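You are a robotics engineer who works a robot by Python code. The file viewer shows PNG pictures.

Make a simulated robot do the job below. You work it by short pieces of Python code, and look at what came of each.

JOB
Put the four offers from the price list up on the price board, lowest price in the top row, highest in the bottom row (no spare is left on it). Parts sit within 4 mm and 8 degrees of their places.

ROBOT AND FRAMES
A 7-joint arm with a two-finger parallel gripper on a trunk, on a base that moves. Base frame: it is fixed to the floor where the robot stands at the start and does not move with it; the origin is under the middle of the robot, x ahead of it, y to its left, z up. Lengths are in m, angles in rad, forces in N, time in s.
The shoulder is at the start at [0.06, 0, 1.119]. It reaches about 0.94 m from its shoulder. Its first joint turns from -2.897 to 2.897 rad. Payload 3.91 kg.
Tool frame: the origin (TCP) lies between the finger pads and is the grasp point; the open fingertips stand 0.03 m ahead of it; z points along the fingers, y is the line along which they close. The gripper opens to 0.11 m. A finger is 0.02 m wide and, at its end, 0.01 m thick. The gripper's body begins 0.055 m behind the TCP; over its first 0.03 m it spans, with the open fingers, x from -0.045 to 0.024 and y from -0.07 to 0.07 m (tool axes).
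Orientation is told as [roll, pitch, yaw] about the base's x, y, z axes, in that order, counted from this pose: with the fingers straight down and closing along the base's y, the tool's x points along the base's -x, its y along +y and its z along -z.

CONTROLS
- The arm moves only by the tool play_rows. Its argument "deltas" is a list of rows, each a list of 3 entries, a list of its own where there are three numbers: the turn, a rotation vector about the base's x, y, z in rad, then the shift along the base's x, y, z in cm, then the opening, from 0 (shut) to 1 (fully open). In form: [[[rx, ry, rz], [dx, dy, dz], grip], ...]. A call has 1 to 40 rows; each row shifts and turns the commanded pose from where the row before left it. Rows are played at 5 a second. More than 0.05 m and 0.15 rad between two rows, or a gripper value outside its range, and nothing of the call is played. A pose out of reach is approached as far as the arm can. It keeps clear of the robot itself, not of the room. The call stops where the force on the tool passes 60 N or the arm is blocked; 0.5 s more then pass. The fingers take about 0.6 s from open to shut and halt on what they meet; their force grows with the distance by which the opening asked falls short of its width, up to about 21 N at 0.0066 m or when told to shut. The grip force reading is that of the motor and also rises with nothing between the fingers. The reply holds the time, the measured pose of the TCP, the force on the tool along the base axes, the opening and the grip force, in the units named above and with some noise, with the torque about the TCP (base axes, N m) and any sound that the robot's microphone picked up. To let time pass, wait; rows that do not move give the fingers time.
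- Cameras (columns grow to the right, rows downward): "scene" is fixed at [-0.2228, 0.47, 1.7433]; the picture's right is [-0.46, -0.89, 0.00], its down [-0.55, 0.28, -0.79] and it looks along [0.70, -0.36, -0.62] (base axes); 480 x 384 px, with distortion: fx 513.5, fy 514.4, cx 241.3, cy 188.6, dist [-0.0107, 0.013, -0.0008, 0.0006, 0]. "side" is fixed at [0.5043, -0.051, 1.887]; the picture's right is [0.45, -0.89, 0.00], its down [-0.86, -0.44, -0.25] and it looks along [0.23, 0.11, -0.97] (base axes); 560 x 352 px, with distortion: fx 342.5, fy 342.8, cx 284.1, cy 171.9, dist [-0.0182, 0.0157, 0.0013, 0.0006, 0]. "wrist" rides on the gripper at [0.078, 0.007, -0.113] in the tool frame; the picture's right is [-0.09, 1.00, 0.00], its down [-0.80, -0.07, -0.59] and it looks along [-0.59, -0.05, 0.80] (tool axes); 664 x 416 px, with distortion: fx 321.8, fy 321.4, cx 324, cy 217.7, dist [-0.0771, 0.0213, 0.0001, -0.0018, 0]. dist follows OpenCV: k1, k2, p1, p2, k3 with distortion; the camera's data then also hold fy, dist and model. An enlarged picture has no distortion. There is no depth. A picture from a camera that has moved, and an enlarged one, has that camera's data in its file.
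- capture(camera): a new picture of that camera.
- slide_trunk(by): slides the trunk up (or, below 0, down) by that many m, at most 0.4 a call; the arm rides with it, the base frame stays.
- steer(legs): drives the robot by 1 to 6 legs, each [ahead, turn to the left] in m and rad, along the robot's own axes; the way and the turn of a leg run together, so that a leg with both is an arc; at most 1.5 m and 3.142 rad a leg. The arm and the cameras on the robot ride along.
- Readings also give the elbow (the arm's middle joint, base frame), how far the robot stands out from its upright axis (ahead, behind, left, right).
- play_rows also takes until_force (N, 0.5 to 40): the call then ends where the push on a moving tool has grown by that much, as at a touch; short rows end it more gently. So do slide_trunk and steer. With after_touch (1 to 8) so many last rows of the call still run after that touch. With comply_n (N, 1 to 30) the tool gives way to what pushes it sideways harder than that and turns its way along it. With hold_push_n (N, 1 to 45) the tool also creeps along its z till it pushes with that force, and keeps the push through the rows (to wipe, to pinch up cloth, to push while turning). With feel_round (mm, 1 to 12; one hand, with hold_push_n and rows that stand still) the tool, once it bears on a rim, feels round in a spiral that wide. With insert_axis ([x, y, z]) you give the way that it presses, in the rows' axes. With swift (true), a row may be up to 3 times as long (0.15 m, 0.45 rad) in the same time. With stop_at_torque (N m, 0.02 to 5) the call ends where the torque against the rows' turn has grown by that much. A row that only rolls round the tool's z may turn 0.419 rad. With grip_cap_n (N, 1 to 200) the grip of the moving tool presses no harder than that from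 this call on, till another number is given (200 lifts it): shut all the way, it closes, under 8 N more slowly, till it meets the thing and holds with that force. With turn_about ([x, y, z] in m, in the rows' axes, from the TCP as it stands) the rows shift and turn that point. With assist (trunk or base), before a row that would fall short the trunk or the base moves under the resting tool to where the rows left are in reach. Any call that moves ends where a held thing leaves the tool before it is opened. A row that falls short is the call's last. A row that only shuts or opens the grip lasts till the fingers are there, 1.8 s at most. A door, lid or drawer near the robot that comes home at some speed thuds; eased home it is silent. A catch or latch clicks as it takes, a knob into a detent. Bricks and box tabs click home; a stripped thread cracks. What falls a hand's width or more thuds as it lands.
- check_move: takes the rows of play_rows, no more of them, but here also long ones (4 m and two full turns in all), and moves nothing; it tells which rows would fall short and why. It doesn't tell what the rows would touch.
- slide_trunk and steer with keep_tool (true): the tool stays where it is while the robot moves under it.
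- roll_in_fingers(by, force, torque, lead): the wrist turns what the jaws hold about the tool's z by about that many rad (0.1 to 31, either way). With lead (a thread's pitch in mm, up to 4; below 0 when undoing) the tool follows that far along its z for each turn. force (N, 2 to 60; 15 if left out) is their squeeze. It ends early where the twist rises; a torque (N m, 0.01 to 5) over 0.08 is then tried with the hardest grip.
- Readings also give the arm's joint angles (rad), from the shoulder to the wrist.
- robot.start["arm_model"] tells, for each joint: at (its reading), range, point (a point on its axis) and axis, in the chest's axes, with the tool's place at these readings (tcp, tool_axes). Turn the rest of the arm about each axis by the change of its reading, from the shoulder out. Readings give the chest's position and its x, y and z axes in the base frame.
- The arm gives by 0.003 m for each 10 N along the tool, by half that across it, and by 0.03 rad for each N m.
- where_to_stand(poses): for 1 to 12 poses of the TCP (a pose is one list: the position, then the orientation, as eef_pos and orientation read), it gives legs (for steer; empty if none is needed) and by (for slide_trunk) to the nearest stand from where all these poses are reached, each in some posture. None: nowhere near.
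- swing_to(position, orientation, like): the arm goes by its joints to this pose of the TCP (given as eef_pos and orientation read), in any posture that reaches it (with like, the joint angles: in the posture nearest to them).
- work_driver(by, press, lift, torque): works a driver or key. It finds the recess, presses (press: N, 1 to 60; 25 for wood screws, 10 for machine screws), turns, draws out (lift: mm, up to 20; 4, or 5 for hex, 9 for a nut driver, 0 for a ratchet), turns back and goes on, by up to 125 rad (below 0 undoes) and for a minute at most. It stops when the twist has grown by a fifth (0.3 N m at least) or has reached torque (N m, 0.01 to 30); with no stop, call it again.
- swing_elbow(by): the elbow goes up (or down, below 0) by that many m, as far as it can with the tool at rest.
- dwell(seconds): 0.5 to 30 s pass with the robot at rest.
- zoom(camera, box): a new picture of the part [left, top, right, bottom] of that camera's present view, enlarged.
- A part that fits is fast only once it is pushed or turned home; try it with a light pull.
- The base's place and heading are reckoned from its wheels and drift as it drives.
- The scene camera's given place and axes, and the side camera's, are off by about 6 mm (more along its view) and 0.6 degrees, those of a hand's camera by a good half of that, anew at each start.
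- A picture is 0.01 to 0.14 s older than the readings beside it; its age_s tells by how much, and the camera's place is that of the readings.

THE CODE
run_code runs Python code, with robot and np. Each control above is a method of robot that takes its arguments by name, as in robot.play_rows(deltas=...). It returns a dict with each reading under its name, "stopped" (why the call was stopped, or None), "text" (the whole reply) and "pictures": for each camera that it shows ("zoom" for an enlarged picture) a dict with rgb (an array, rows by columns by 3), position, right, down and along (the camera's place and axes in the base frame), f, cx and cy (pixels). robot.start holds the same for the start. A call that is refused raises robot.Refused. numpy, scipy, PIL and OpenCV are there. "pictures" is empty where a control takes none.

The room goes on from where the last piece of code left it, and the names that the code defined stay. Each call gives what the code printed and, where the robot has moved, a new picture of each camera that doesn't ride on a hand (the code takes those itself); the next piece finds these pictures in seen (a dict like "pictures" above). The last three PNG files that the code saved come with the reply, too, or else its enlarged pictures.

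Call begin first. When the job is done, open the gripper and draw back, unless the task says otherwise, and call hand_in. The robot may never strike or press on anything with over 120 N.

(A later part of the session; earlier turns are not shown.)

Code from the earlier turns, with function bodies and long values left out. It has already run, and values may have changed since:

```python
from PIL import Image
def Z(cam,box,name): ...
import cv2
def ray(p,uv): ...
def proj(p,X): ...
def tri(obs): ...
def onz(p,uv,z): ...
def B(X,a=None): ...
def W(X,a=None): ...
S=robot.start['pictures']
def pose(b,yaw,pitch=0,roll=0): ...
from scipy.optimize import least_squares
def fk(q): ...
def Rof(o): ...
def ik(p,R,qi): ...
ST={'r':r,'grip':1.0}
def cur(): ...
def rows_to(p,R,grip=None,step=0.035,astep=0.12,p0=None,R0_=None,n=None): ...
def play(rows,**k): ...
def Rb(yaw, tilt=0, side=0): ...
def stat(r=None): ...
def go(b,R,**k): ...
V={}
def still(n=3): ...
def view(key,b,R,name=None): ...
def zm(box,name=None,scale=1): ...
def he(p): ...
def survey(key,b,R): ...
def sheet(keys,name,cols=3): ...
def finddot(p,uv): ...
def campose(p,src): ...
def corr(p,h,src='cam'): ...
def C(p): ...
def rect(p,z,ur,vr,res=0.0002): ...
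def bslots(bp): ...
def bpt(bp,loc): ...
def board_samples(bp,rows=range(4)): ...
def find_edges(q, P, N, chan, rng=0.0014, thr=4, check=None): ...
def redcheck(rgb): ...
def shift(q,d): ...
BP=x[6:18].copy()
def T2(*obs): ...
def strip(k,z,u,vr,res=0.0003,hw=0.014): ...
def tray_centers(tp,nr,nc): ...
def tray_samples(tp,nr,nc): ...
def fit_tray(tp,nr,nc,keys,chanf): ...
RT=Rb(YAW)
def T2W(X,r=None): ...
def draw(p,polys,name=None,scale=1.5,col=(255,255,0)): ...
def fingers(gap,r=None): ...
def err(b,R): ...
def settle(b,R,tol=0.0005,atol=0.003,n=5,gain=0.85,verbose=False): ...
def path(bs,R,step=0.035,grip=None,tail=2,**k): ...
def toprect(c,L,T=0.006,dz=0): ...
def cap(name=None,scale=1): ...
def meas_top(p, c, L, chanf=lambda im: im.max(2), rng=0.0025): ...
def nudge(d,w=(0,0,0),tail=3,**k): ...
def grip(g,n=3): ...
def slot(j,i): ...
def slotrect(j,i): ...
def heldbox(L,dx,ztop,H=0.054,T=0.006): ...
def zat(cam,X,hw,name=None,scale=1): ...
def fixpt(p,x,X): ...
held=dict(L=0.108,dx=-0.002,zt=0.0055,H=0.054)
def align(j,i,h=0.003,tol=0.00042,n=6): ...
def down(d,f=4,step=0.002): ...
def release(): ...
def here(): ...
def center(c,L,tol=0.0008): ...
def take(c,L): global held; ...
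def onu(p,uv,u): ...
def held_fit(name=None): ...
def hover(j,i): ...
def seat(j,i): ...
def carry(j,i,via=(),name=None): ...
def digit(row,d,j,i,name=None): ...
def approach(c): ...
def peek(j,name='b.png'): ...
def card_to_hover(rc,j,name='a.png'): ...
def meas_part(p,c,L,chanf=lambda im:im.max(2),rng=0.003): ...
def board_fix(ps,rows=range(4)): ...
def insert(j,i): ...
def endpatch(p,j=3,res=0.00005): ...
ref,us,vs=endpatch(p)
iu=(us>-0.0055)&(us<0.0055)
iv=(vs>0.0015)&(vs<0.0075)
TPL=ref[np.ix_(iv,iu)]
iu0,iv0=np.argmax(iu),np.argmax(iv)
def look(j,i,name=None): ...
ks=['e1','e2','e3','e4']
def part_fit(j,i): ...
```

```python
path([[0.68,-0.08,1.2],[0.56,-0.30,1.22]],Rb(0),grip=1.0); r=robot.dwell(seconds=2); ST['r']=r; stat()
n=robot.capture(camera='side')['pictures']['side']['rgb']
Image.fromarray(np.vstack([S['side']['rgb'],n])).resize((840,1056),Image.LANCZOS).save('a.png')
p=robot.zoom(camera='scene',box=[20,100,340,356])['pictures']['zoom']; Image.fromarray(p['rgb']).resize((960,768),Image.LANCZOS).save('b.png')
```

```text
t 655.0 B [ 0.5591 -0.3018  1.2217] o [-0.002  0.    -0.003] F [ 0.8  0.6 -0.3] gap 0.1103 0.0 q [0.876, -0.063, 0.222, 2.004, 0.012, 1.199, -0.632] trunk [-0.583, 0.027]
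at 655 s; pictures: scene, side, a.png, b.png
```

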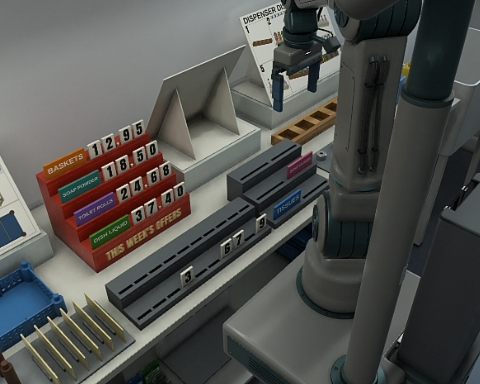

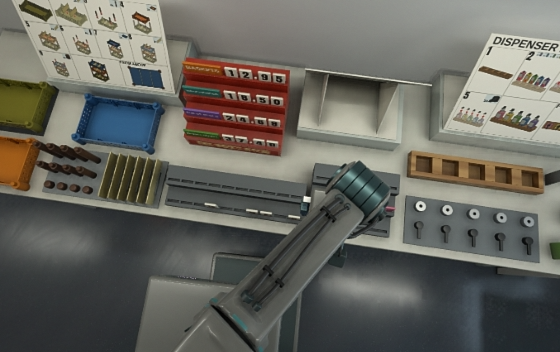

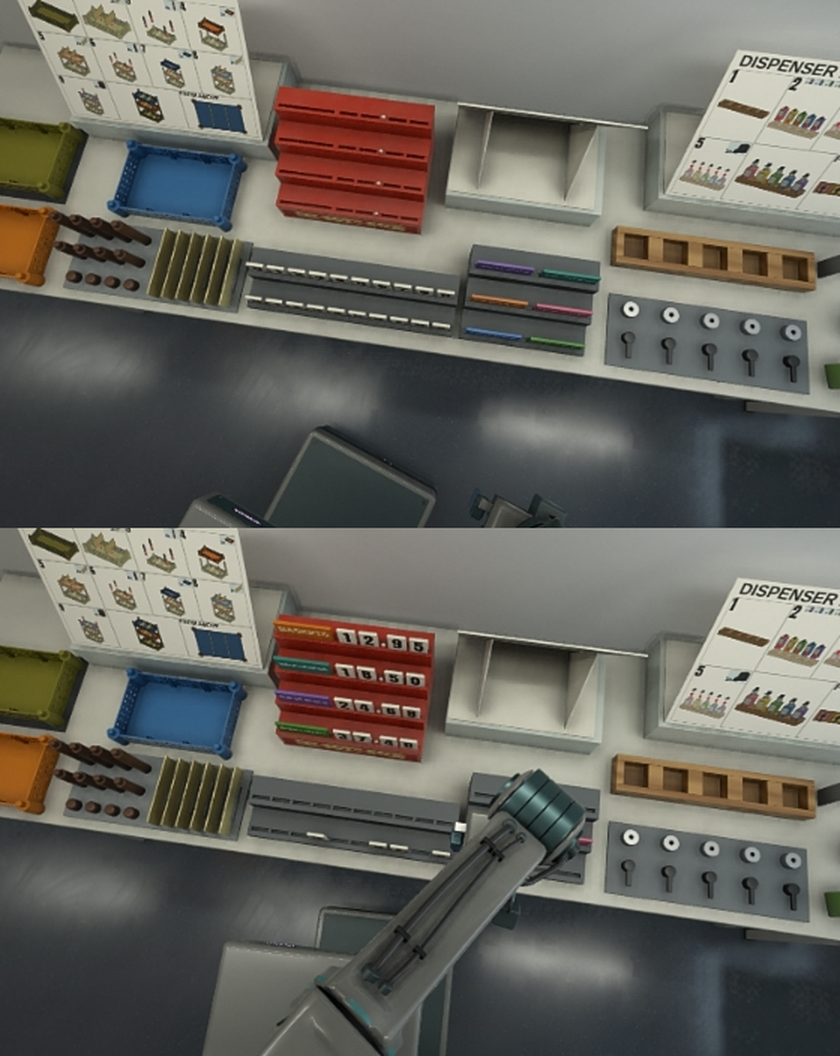

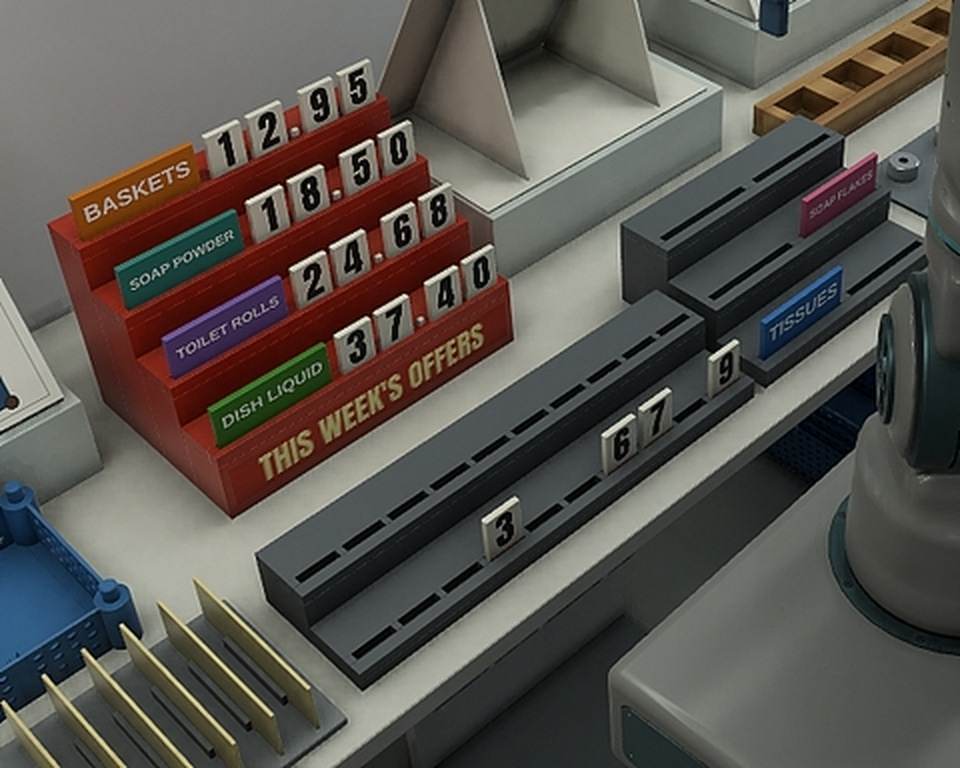

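Request:
hand_in()

```text
Handed in.
```

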